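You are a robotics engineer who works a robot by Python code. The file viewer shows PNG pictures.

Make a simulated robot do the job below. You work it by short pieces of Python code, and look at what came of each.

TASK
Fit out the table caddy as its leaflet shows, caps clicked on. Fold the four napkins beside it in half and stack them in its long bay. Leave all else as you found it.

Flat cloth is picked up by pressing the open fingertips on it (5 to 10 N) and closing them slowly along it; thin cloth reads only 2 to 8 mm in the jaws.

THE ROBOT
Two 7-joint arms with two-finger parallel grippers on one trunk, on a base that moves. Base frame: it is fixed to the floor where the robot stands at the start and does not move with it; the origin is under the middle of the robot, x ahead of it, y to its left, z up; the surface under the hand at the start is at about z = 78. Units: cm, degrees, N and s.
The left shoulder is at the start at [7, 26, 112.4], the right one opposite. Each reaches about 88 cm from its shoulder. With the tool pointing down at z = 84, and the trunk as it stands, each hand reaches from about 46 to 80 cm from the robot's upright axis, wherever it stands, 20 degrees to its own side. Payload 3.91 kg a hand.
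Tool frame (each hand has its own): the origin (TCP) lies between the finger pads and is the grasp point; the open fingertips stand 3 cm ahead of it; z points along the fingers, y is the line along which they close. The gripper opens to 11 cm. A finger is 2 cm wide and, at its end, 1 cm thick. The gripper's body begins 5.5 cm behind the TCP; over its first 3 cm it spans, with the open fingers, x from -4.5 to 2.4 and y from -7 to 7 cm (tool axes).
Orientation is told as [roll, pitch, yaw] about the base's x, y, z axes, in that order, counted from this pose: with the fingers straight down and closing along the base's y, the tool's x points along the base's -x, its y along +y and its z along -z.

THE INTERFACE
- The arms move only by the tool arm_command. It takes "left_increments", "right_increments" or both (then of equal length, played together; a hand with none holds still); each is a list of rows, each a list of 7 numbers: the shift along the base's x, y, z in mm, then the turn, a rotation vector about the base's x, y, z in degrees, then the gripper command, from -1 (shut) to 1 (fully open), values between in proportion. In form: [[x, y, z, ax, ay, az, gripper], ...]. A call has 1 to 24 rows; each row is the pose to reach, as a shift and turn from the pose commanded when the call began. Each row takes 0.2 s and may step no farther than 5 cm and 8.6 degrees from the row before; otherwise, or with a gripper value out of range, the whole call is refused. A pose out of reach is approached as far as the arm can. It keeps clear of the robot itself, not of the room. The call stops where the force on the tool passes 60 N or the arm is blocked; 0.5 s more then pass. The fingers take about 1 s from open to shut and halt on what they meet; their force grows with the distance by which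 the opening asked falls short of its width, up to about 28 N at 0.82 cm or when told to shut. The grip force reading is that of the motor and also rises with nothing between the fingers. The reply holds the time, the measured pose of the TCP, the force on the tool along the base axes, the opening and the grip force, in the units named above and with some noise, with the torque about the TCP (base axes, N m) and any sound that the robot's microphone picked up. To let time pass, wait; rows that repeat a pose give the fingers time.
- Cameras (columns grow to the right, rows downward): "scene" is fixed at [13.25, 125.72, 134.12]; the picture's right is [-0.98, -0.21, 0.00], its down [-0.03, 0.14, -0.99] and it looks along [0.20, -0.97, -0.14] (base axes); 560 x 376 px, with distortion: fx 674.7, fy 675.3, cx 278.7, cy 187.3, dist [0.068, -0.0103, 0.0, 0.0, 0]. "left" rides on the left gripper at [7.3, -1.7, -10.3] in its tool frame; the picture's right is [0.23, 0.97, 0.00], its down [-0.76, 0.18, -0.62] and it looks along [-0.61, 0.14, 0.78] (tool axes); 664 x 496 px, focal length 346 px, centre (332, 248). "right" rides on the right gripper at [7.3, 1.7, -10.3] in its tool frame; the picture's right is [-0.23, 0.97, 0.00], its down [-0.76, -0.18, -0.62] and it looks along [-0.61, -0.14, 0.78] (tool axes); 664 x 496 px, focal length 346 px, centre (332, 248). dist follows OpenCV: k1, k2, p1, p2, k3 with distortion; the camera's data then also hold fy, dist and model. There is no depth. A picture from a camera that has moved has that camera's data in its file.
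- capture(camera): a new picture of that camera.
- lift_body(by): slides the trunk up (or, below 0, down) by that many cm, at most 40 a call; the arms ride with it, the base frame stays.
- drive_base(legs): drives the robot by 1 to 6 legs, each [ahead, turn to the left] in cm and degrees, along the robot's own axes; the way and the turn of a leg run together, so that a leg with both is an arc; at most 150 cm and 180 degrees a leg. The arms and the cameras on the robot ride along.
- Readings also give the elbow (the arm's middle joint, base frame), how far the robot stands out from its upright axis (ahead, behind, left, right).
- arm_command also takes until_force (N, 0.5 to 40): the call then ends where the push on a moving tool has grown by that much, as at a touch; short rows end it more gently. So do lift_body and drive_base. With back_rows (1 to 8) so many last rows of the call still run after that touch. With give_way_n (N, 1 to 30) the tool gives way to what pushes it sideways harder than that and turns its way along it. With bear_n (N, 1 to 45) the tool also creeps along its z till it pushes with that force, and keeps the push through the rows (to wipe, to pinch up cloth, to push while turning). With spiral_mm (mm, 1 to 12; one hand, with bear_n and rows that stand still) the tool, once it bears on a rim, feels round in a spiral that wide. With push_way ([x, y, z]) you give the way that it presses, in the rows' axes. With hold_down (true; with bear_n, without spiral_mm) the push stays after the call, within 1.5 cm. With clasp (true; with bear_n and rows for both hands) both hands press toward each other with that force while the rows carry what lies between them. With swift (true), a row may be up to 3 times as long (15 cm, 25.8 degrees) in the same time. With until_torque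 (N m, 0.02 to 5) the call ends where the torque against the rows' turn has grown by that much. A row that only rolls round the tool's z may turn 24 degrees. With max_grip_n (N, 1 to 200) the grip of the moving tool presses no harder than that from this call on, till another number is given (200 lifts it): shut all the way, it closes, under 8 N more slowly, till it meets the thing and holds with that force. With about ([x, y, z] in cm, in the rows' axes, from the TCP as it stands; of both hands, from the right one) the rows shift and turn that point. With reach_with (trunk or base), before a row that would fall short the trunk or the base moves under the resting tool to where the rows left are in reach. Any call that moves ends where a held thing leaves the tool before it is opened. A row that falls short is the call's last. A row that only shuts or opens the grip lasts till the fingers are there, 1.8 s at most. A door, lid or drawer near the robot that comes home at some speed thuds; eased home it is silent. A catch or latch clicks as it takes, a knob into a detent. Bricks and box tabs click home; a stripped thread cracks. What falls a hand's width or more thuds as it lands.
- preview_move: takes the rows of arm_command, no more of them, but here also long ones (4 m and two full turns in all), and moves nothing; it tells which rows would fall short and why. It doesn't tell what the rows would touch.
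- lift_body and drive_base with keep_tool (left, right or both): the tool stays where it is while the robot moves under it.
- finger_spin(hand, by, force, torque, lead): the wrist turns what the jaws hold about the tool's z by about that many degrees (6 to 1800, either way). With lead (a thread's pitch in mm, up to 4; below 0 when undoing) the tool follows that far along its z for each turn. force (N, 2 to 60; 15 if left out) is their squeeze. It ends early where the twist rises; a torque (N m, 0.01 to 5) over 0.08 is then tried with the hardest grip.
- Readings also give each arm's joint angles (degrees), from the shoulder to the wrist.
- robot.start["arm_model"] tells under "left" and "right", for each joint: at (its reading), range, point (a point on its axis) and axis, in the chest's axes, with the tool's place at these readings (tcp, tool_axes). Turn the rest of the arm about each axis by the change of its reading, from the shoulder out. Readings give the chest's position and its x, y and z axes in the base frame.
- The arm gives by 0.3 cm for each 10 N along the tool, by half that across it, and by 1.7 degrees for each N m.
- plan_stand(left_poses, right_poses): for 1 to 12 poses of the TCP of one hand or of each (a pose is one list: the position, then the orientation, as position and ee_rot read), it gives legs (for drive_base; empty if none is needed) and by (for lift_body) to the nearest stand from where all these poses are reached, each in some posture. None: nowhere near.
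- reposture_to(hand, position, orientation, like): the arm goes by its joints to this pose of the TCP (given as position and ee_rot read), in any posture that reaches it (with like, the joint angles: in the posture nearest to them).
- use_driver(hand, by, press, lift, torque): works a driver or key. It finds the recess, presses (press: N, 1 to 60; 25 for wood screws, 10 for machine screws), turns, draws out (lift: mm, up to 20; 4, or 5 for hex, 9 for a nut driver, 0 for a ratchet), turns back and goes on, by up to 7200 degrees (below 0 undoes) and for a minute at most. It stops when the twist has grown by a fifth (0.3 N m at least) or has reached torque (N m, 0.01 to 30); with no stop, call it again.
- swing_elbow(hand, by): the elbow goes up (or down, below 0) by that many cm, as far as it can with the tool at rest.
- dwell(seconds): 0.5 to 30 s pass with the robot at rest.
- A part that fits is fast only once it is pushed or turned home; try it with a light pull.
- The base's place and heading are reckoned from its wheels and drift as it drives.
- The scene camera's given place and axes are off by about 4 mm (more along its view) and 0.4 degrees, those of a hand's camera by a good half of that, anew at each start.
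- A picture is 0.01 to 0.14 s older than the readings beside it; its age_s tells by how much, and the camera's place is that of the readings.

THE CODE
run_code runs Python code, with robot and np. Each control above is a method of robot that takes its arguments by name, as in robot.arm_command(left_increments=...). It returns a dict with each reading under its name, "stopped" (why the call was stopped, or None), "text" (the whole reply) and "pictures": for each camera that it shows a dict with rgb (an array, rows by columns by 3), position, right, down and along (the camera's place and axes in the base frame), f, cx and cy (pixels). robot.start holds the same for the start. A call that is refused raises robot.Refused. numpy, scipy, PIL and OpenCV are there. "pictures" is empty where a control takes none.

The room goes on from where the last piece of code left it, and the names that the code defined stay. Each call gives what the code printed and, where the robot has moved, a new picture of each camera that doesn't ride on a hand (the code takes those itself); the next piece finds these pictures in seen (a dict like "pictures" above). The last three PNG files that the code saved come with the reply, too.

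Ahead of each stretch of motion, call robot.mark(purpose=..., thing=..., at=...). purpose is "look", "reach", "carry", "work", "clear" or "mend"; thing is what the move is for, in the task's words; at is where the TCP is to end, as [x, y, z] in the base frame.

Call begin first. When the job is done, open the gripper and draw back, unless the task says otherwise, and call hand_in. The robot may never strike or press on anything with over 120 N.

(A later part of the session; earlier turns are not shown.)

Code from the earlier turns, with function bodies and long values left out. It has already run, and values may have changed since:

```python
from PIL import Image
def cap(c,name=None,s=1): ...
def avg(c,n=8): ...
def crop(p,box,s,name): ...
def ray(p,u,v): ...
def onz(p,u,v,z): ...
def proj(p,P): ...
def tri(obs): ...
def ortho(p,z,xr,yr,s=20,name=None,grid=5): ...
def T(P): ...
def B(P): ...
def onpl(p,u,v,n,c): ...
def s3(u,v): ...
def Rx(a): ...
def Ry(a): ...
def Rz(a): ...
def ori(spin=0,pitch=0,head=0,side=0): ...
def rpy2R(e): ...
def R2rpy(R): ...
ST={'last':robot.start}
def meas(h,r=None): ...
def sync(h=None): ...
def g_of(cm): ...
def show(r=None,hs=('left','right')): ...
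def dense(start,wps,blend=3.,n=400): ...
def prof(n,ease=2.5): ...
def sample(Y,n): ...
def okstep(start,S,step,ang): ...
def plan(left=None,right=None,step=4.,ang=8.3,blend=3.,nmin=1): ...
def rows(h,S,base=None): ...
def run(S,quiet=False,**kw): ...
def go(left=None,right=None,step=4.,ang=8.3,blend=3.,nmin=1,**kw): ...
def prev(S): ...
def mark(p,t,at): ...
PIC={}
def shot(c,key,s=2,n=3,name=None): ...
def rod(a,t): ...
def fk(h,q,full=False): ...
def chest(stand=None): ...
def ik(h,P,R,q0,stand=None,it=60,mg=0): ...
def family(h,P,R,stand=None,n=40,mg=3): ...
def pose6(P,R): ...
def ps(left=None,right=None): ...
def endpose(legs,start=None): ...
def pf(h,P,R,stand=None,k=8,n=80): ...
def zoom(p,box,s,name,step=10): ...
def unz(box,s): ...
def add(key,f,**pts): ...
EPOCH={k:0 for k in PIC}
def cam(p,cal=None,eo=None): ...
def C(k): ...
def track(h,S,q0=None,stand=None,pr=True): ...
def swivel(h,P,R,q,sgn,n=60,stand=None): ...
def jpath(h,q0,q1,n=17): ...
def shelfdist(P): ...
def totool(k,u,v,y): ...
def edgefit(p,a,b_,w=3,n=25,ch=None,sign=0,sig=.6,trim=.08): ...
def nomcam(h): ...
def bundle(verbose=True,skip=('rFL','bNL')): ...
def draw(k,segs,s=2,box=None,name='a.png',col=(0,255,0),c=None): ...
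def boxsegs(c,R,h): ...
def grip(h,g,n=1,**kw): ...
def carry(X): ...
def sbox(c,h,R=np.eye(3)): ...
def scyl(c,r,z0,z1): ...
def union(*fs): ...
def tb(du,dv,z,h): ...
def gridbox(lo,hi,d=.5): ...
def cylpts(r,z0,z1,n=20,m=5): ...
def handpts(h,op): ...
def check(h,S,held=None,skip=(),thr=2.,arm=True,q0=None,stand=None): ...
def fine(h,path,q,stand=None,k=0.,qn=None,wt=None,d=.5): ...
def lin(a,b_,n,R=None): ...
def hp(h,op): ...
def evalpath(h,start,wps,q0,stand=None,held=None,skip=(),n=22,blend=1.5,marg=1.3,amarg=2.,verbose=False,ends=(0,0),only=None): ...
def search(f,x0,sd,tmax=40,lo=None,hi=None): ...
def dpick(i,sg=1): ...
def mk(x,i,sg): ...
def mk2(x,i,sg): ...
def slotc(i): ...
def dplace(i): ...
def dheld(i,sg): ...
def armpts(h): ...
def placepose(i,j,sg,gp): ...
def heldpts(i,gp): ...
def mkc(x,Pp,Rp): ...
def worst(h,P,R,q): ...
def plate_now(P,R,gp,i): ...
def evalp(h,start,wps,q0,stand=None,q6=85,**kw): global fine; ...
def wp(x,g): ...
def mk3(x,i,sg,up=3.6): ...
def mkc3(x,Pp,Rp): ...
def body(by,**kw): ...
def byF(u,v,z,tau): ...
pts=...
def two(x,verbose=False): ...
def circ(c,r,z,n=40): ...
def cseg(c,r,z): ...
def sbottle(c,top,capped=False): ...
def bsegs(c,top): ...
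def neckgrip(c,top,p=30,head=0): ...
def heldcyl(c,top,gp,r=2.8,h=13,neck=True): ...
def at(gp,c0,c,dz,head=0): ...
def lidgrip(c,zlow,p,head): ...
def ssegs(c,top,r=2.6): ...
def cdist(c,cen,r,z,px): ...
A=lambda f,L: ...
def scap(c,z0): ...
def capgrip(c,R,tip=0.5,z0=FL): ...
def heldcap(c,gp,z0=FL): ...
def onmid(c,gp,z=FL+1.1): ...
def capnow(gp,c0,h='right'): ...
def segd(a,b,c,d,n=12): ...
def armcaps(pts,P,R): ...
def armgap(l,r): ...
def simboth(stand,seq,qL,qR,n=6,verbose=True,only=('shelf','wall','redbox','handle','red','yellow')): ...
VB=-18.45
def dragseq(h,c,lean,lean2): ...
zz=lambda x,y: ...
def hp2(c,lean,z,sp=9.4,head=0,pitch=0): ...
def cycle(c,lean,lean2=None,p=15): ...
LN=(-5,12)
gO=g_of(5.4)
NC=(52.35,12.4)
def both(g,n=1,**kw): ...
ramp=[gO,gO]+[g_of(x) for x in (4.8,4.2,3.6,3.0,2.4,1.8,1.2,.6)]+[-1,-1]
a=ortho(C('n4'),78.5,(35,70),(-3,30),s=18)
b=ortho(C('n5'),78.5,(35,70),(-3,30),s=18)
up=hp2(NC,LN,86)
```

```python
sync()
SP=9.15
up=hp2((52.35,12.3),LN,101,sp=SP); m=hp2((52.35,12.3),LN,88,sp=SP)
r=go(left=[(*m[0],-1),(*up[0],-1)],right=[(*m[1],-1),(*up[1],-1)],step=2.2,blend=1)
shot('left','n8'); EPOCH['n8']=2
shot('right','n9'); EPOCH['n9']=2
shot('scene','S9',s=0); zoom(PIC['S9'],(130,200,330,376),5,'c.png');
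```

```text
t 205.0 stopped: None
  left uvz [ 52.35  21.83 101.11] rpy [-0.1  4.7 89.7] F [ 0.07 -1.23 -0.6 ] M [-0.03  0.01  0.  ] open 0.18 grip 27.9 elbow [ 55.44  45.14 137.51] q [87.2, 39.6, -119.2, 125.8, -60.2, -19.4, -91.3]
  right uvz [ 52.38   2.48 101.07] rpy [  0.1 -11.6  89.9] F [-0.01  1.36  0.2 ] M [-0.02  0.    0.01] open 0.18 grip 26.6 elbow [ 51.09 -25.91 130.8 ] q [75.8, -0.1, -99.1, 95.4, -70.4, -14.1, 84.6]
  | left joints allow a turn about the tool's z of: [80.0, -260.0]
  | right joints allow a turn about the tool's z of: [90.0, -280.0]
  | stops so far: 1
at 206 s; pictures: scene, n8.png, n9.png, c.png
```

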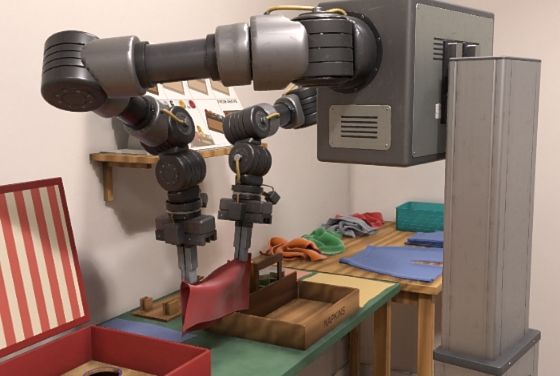

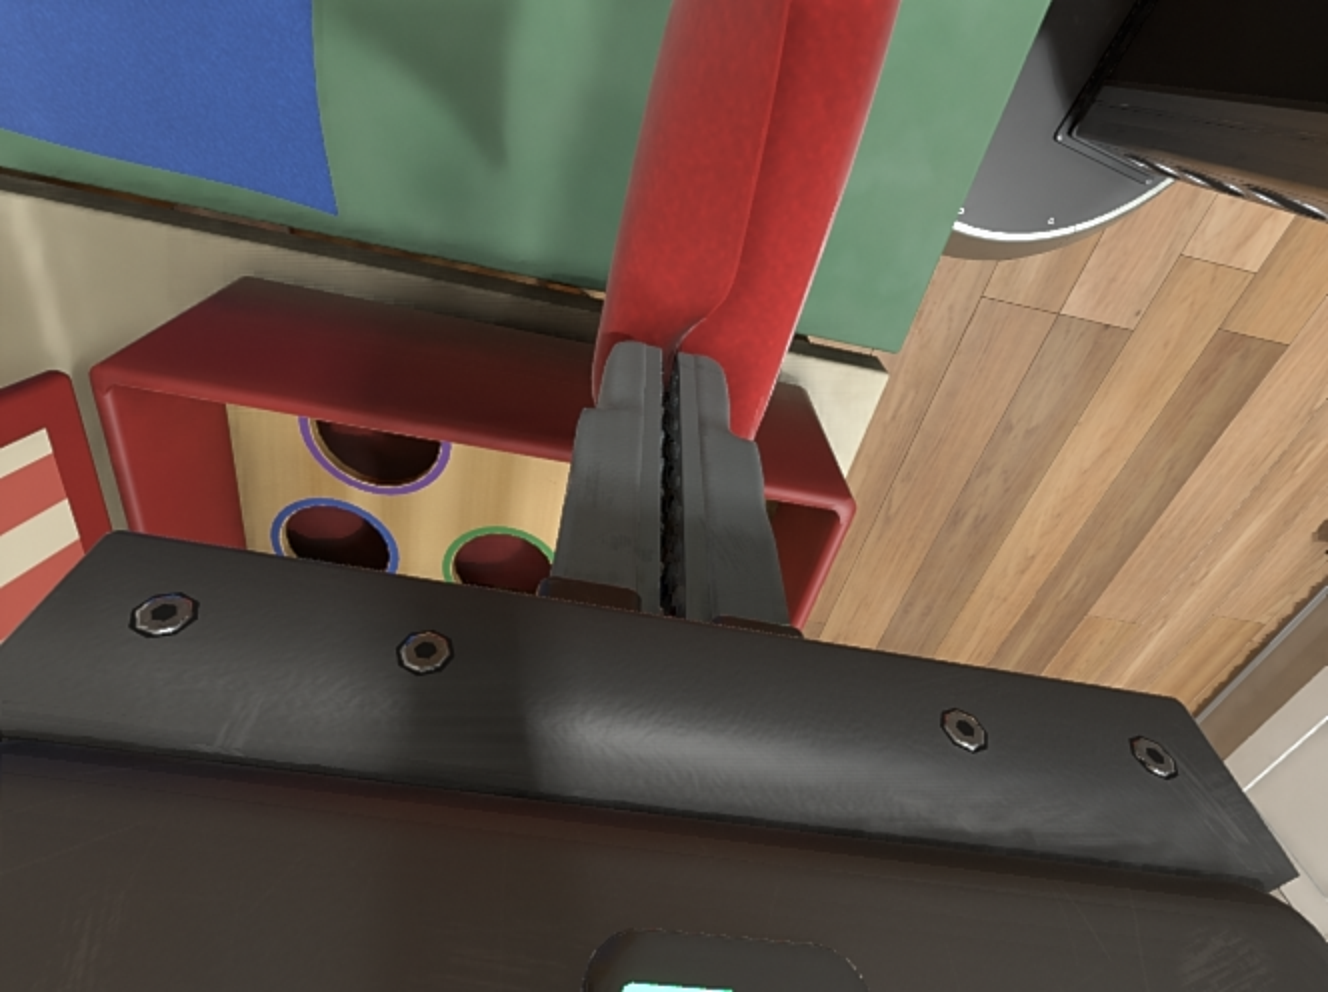

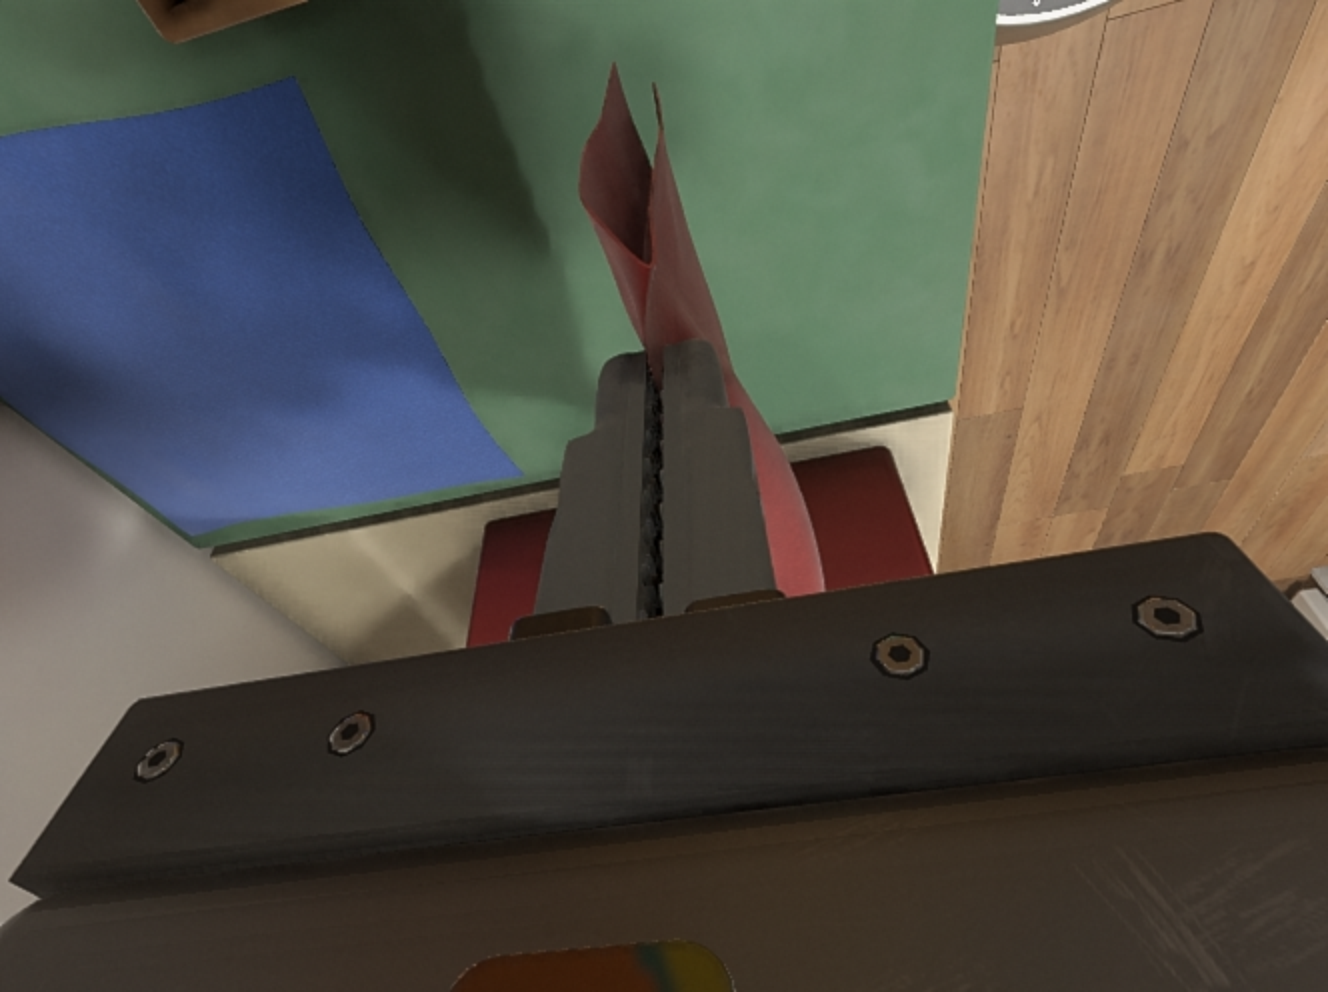

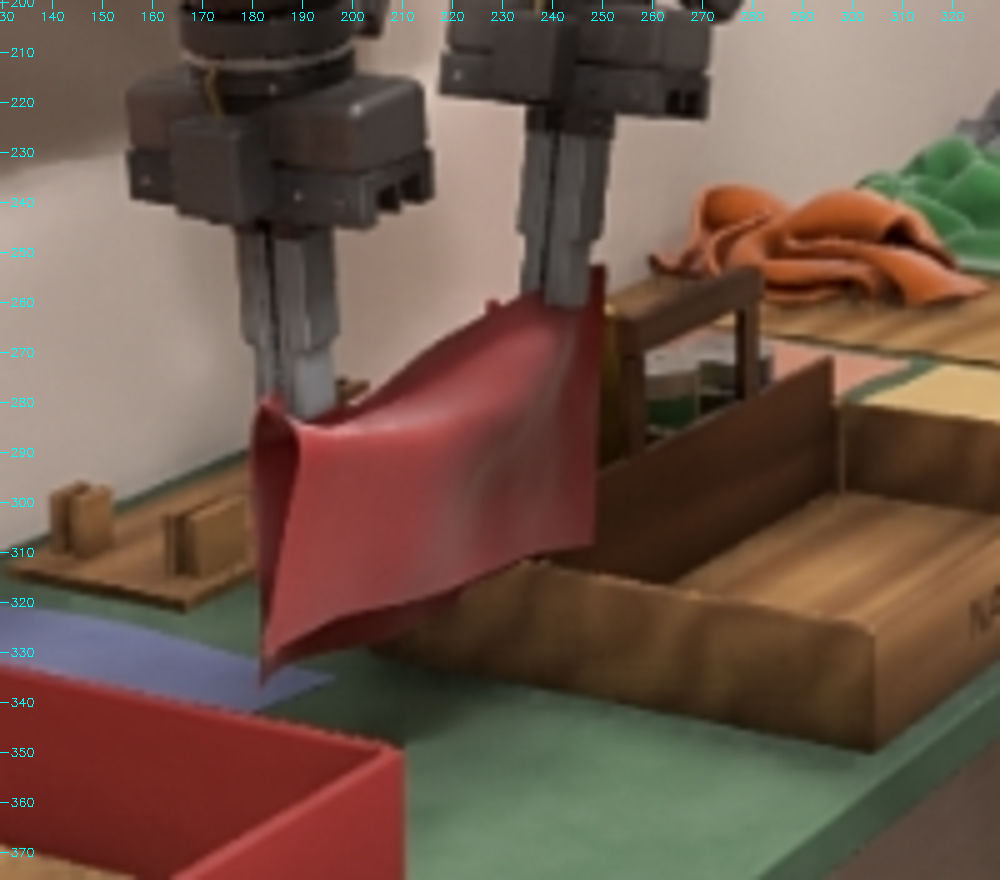

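```python
c=C('S9'); ex=np.array([1.,0,0])
for p in ((182,337),(183,332),(248,308),(215,322),(215,317),(183,279),(250,253)): print(p,onpl(c,*p,ex,52.4))
print(tri([(C('n9'),*zz(657,83)),(c,248,308)]))
print(onpl(C('n9'),*zz(614,63),np.array([0,1.,0]),-0.3),onpl(C('n9'),*zz(657,83),np.array([0,1.,0]),-0.3))
qL=ST['last']['left_joint angles']; qR=ST['last']['right_joint angles']
for lb in (LN,(-8,10),(-10,10)):
    seq=[('bay',*hp2((53.5,VB),lb,101,sp=SP)),('touch',*hp2((55.3,VB),lb,94,sp=SP)),('lay',*hp2((44.2,VB),lb,84,pitch=12,sp=SP))]
    print(lb,simboth(None,seq,qL,qR)[0])
```

```text
(182, 337) [52.4  24.39 87.96]
(183, 332) [52.4  24.04 88.84]
(248, 308) [52.4   0.35 86.78]
(215, 322) [52.4  13.27 87.52]
(215, 317) [52.4  13.24 88.57]
(183, 279) [52.4  23.67 99.23]
(250, 253) [52.4  -0.76 99.13]
(array([51.76,  1.29, 87.14]), [[-0.5, 0.5], [0.2, -0.0]])
[52.6  -0.3  89.56] [51.54 -0.3  91.66]
bay: 
    l [  85.   -7. -111.   88.  -65.   -6.  -76.] err 0.00 lm 16(j2) ob 12.9 shelf elb [ 57.  15. 136.] j5 [ 54.  -7. 128.]
    r [  78.   43. -101.  106.  -65.   -6.   52.] err 0.02 lm 14(j5) ob 12.8 shelf elb [ 40. -51. 134.] j5 [ 54. -34. 127.] gap 13.1
touch: 
    l [  78.   -9. -116.   76.  -58.   -7.  -86.] err 0.00 lm 14(j2) ob 6.3 red elb [ 56.  14. 131.] j5 [ 56.  -7. 121.]
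    r [  71.   39. -103.   94.  -58.   -7.   43.] err 0.00 lm 21(j5) ob 7.3 handle elb [ 41. -49. 130.] j5 [ 56. -34. 120.] gap 13.1
lay: 
    l [  62.  -17. -128.   80.  -56.  -34.  -73.] err 0.00 lm 6(j2) ob 6.0 handle elb [ 50.  10. 122.] j5 [ 42.  -8. 110.]
    r [  51.   49. -108.  105.  -27.  -32.   26.] err 0.00 lm 30(j5) ob 6.6 handle elb [ 31. -53. 123.] j5 [ 40. -37. 108.] gap 13.1
(-5, 12) 0.2414655266050495
bay: 
    l [  84.   -5. -110.   91.  -63.   -8.  -77.] err 0.00 lm 18(j2) ob 12.8 shelf elb [ 58.  16. 136.] j5 [ 55.  -5. 128.]
    r [  79.   42. -101.  107.  -66.   -7.   54.] err 0.02 lm 14(j5) ob 12.8 shelf elb [ 40. -51. 134.] j5 [ 54. -33. 127.] gap 13.2
touch: 
    l [  77.   -6. -115.   79.  -56.   -9.  -87.] err 0.00 lm 17(j2) ob 6.2 red elb [ 57.  16. 131.] j5 [ 56.  -5. 120.]
    r [  72.   38. -104.   94.  -59.   -9.   45.] err 0.00 lm 19(j5) ob 7.1 handle elb [ 41. -49. 130.] j5 [ 56. -34. 120.] gap 13.4
lay: 
    l [  62.  -14. -127.   83.  -53.  -37.  -76.] err 0.00 lm 9(j2) ob 6.2 handle elb [ 51.  12. 122.] j5 [ 43.  -7. 110.]
    r [  52.   48. -109.  106.  -29.  -34.   28.] err 0.00 lm 29(j5) ob 6.4 handle elb [ 32. -52. 123.] j5 [ 41. -36. 108.] gap 13.4
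(-8, 10) 0.0
bay: 
    l [  84.   -3. -110.   93.  -61.  -10.  -78.] err 0.00 lm 20(j2) ob 12.7 shelf elb [ 58.  17. 135.] j5 [ 55.  -4. 127.]
    r [  79.   42. -101.  107.  -66.   -7.   54.] err 0.02 lm 14(j5) ob 12.8 shelf elb [ 40. -51. 134.] j5 [ 54. -33. 127.] gap 13.3
touch: 
    l [  77.   -5. -115.   81.  -54.  -10.  -87.] err 0.00 lm 18(j2) ob 6.2 red elb [ 57.  17. 131.] j5 [ 57.  -4. 120.]
    r [  72.   38. -104.   94.  -59.   -9.   45.] err 0.00 lm 19(j5) ob 7.1 handle elb [ 41. -49. 130.] j5 [ 56. -34. 120.] gap 13.8
lay: 
    l [  62.  -12. -126.   85.  -51.  -39.  -78.] err 0.00 lm 11(j2) ob 6.3 handle elb [ 51.  13. 122.] j5 [ 43.  -5. 109.]
    r [  52.   48. -109.  106.  -29.  -34.   28.] err 0.00 lm 29(j5) ob 6.4 handle elb [ 32. -52. 123.] j5 [ 41. -36. 108.] gap 13.8
(-10, 10) 0.0
at 206 s; pictures: none, as the robot has not moved
```

```python
VH=-18.2
def way(pts,ln,g=-1,sp=None):
    "pts: (u,v,z,pitch)"
    L=[hp2(p[:2],ln,p[2],sp=sp or SP,pitch=p[3] if len(p)>3 else 0) for p in pts]
    gs=g if isinstance(g,list) else [g]*len(pts)
    return dict(left=[(*x[0],k) for x,k in zip(L,gs)],right=[(*x[1],k) for x,k in zip(L,gs)])
mark('carry','red napkin',[44.3,VH,84])
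S=plan(**way([(54.6,VH,100.6),(55.3,VH,95)],LN),step=2.6,blend=1.5); print(len(S['left'])); prev(S)
r=run(S)
shot('right','n10'); EPOCH['n10']=2
shot('left','n11'); EPOCH['n11']=2
shot('scene','S10',s=0); zoom(PIC['S10'],(200,220,380,360),5,'c.png');
```

```text
16
16 rows: every row is in reach
t 209.9 stopped: None
  left uvz [55.28 -8.73 95.02] rpy [-0.1  4.8 90.2] F [ 0.01 -1.36 -0.5 ] M [-0.05  0.    0.01] open 0.18 grip 28.1 elbow [ 56.4   14.32 132.1 ] q [79.1, -8.4, -116.2, 78.7, -59.2, -6.6, -84.0]
  right uvz [ 55.31 -28.06  95.  ] rpy [  0.1 -11.7  89.9] F [-0.    1.68  0.1 ] M [-0.02 -0.01  0.01] open 0.18 grip 27.1 elbow [ 40.8  -49.25 130.4 ] q [72.6, 38.9, -102.6, 95.1, -59.0, -7.2, 44.8]
  | left joints allow a turn about the tool's z of: [100.0, -270.0]
  | right joints allow a turn about the tool's z of: [130.0, -230.0]
  | stops so far: 1
at 210 s; pictures: scene, n10.png, n11.png, c.png
```

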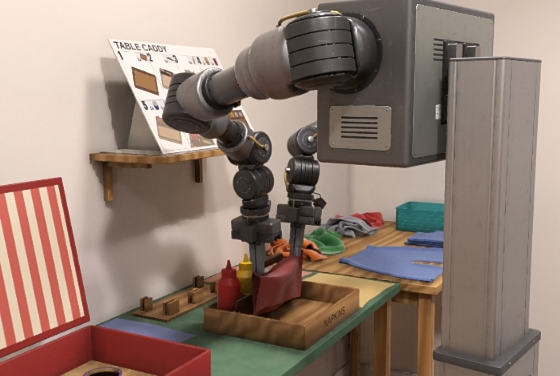

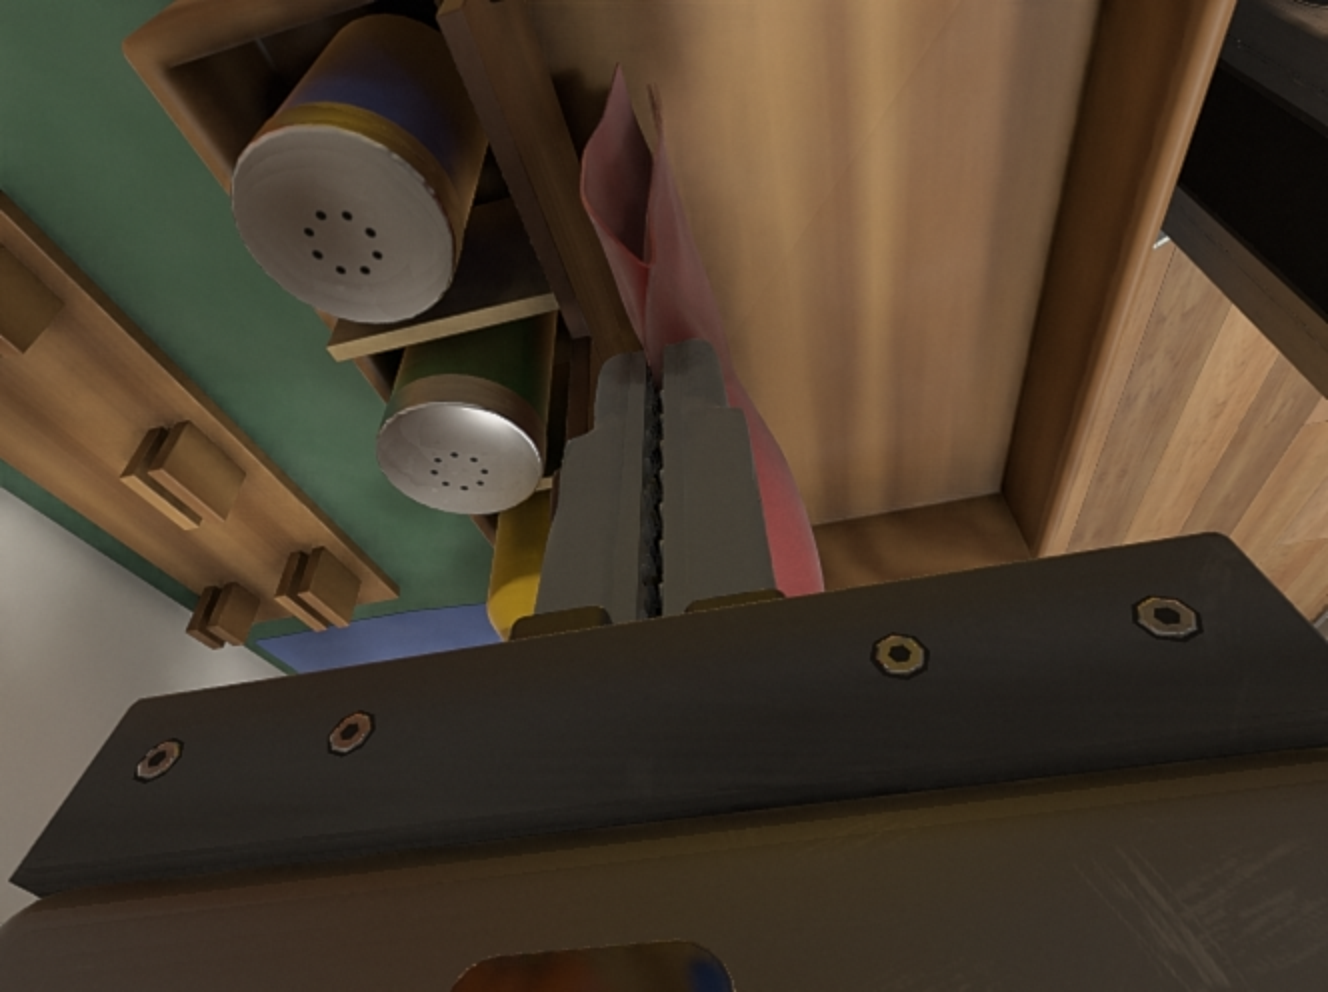

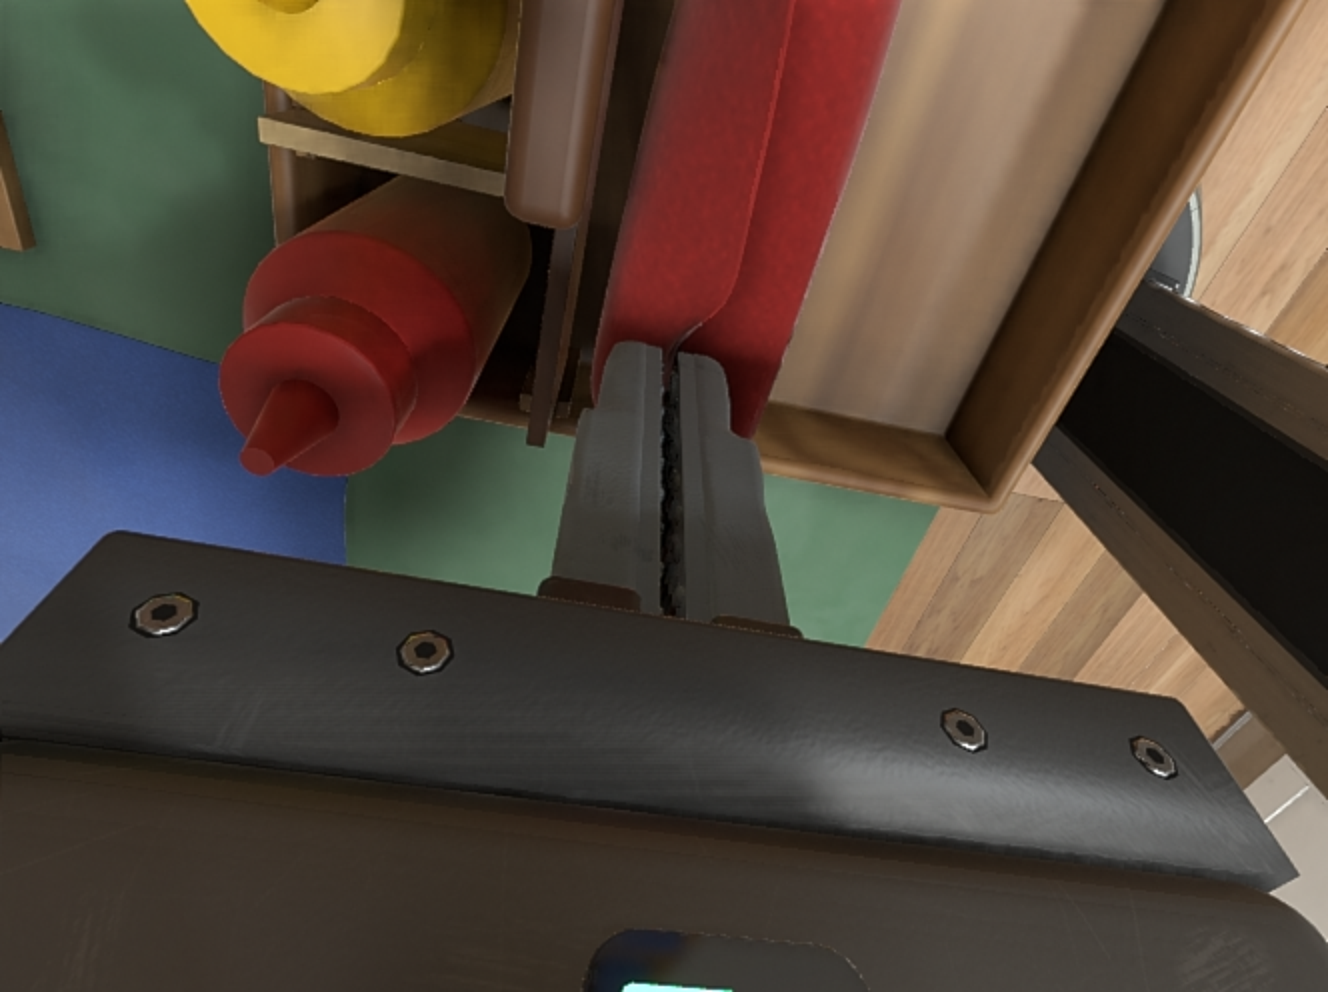

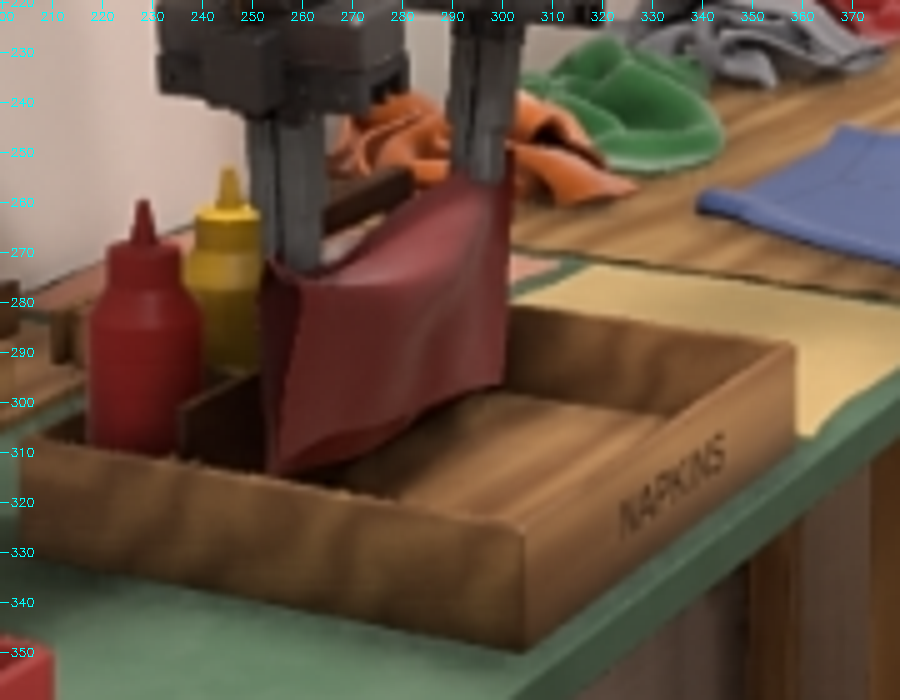

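```python
fw=[onz(C('n11'),*zz(946,435),79.25),onz(C('n11'),*zz(1165,0),79.25),onz(C('n10'),*zz(1001,493),79.25),onz(C('n10'),*zz(1100,0),79.25)]; print(fw)
assert max(p[0] for p in fw)<40.7
pts=[(55.4,VH,93.8,0),(53,VH,91.2,2),(50,VH,88.6,4),(47,VH,86.1,6),(44.4,VH,83.9,8)]
S=plan(**way(pts,LN),step=1.2,blend=1.0); print(len(S['left'])); prev(S)
r=run(S)
shot('right','n12'); EPOCH['n12']=2
shot('left','n13'); EPOCH['n13']=2
```

```text
[array([40.92, -3.68, 79.25]), array([ 41.19, -19.74,  79.25]), array([40.57, -3.22, 79.25]), array([ 41.05, -27.64,  79.25])]
Traceback (most recent call last):
  File "code139", line 2, in <module>
    assert max(p[0] for p in fw)<40.7
           ^^^^^^^^^^^^^^^^^^^^^^^^^^
AssertionError
at 210 s; pictures: none, as the robot has not moved
```

```python
pts=[(55.8,VH,93.8,0),(53.4,VH,91.2,1.5),(50.4,VH,88.6,3),(47.4,VH,86.1,4.5),(44.9,VH,83.8,6)]
S=plan(**way(pts,LN),step=1.2,blend=1.0); print(len(S['left'])); prev(S)
r=run(S)
shot('right','n12'); EPOCH['n12']=2
shot('left','n13'); EPOCH['n13']=2
```

```text
16
16 rows: every row is in reach
t 214.0 stopped: None
  left uvz [44.61 -8.77 83.8 ] rpy [-5.6  4.5 89.6] F [ 0.42 -1.34 -0.6 ] M [-0.07  0.06  0.  ] open 0.18 grip 28.1 elbow [ 50.8   12.78 120.9 ] q [60.1, -12.2, -119.1, 77.5, -58.0, -30.1, -82.5]
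  right uvz [ 44.58 -28.07  83.77] rpy [ -5.8 -11.7  91.2] F [0.09 1.39 0.1 ] M [0.   0.03 0.02] open 0.18 grip 26.5 elbow [ 33.76 -51.56 123.  ] q [54.9, 45.1, -107.8, 101.3, -37.0, -25.6, 33.6]
  | left joints allow a turn about the tool's z of: [100.0, -360.0]
  | right joints allow a turn about the tool's z of: [150.0, -220.0]
  | stops so far: 1
at 214 s; pictures: scene, n12.png, n13.png
```

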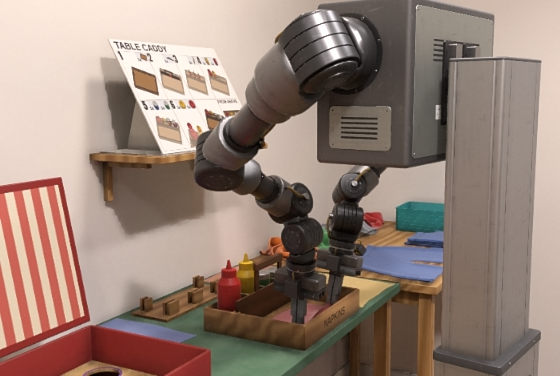

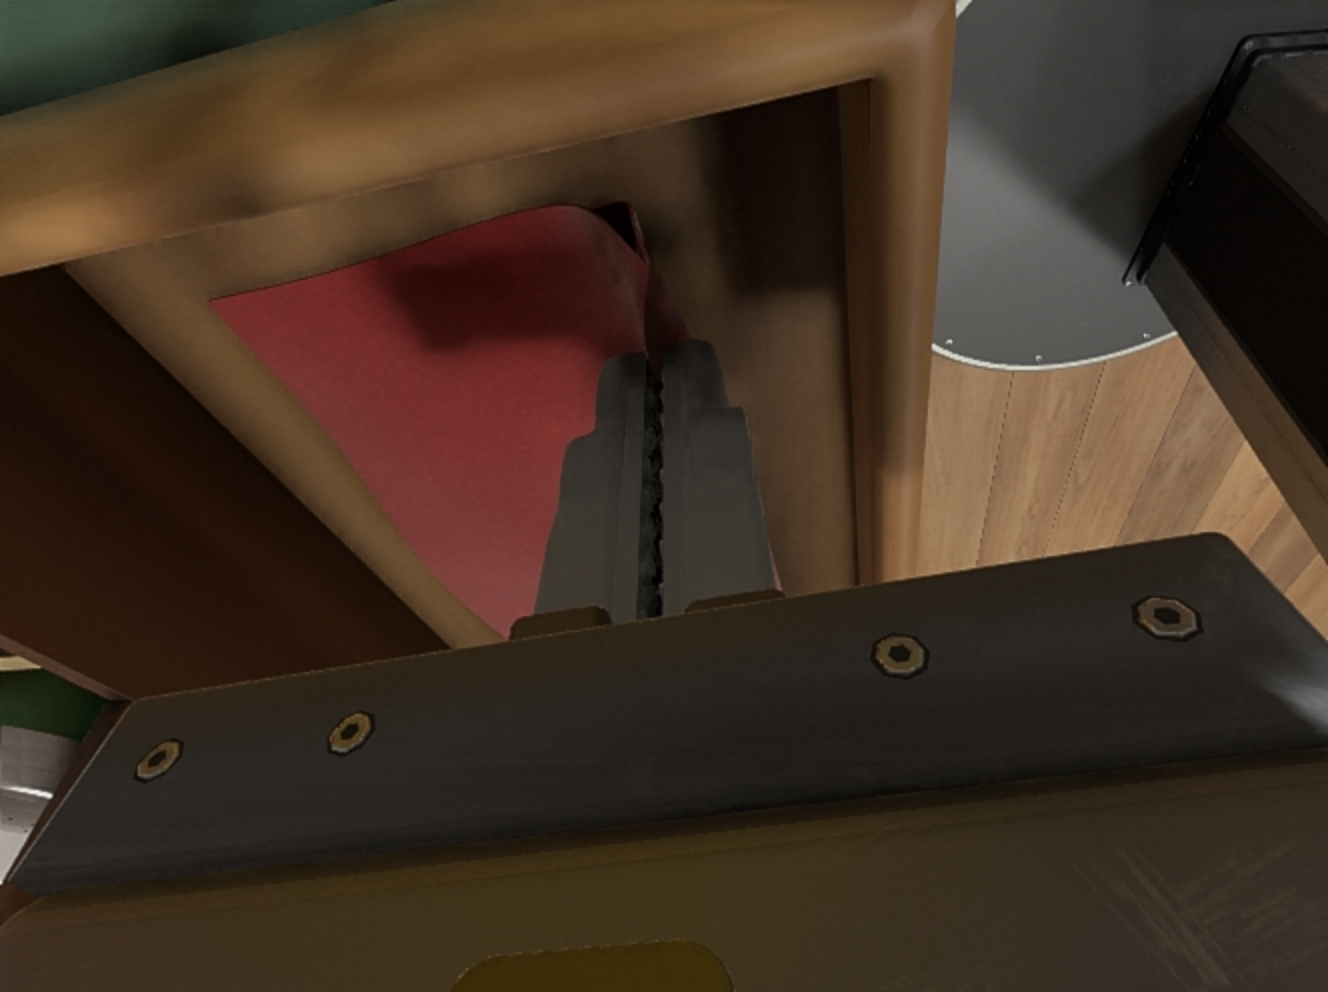

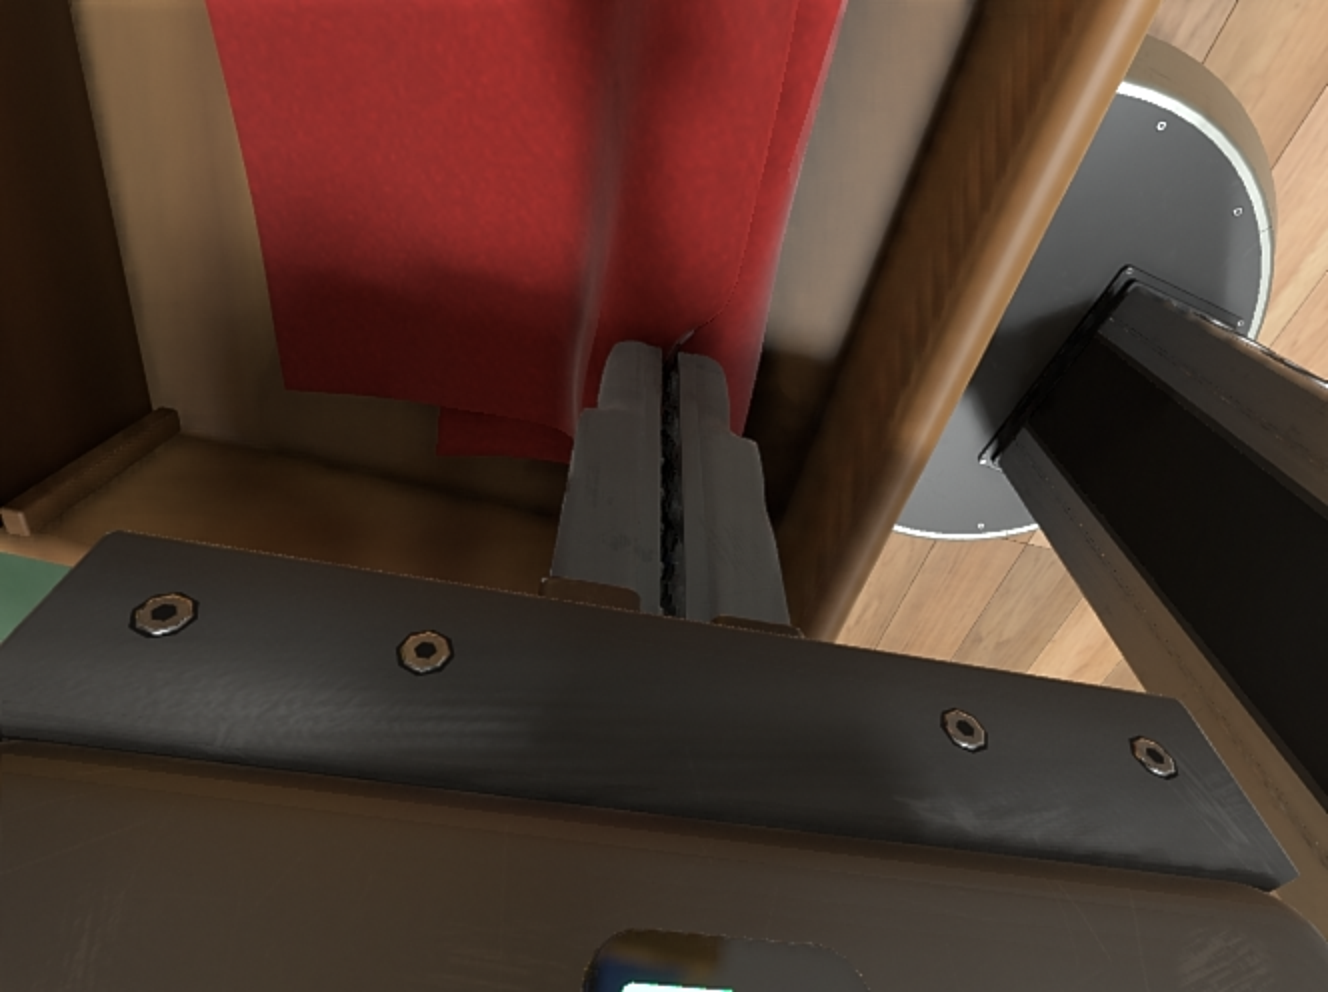

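```python
a=ortho(C('n13'),79.5,(38,62),(-20,0),s=26,grid=2); b=ortho(C('n12'),79.5,(38,62),(-36,-16),s=26,grid=2)
Image.fromarray(np.hstack([a,b])).save('a.png')
print(onz(C('n13'),*zz(286,388),79.6),onz(C('n13'),*zz(439,455),79.35),onz(C('n12'),*zz(210,299),79.6))
im=zoom(PIC['n12'],(240,80,380,200),7,None); Image.fromarray(np.clip((im/255.)**.6*255,0,255).astype(np.uint8)).save('b.png')
im=zoom(PIC['n13'],(130,130,400,260),4,None); Image.fromarray(np.clip((im/255.)**.6*255,0,255).astype(np.uint8)).save('c.png')
```

```text
[53.98 -5.8  79.6 ] [50.11 -4.74 79.35] [ 54.92 -30.41  79.6 ]
at 214 s; pictures: a.png, b.png, c.png
```

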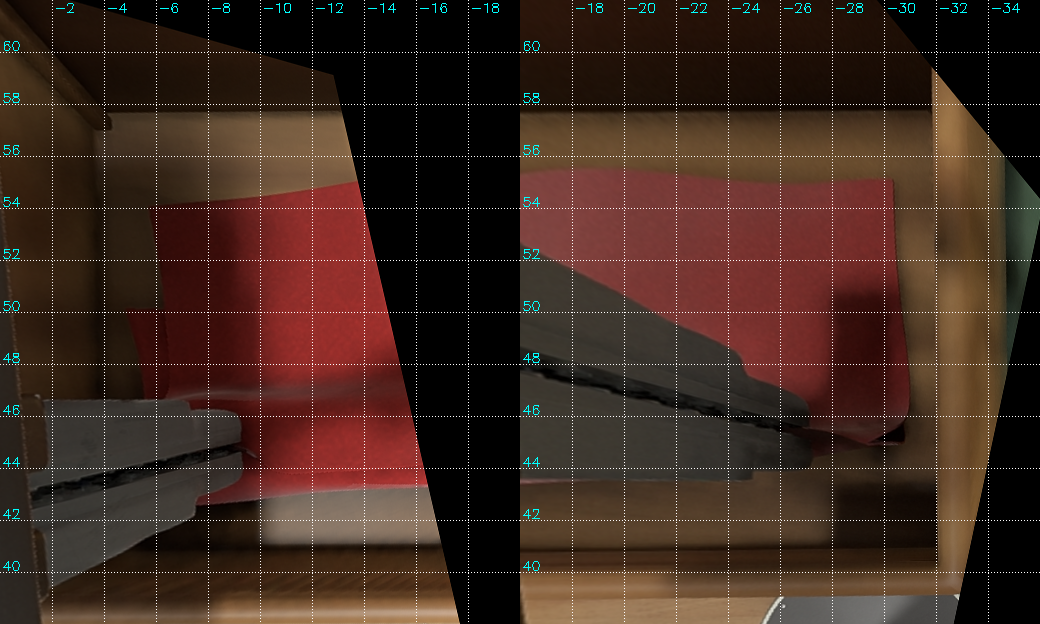

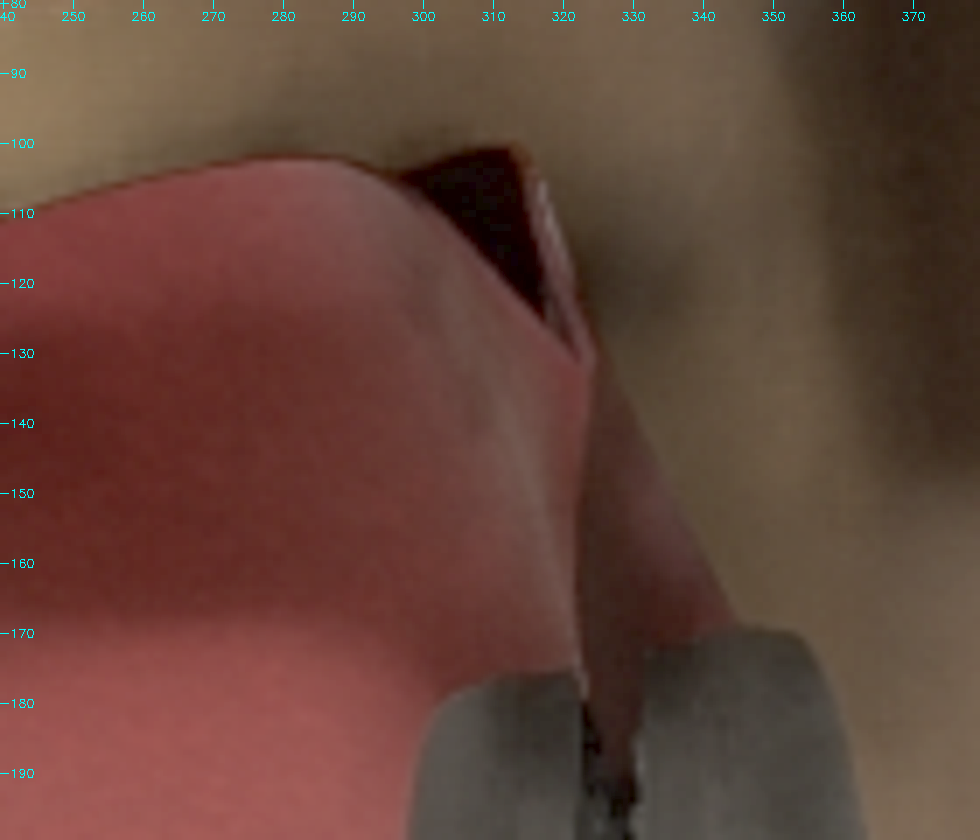

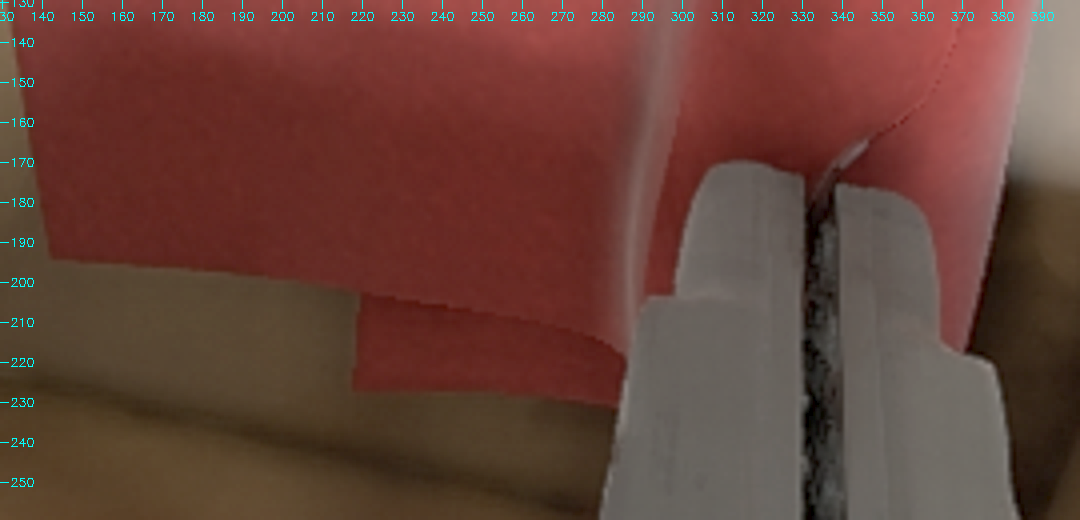

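```python
def gam(im,g=.6): return np.clip((im/255.)**g*255,0,255).astype(np.uint8)
shot('scene','S11',s=0,n=6)
a=gam(zoom(PIC['S9'],(170,265,210,345),11,None)); b=gam(zoom(PIC['S10'],(240,255,280,335),11,None)); c_=gam(zoom(PIC['S11'],(280,270,320,350),11,None))
Image.fromarray(np.hstack([a,b,c_])).save('a.png')
a=gam(zoom(PIC['n9'],(275,20,385,200),5,None)); b=gam(zoom(PIC['n12'],(90,110,200,290),5,None))
Image.fromarray(np.hstack([a,b])).save('b.png')
Image.fromarray(gam(zoom(PIC['n7'],(130,10,540,200),3,None))).save('c.png')
```

```text
at 214 s; pictures: a.png, b.png, c.png
```

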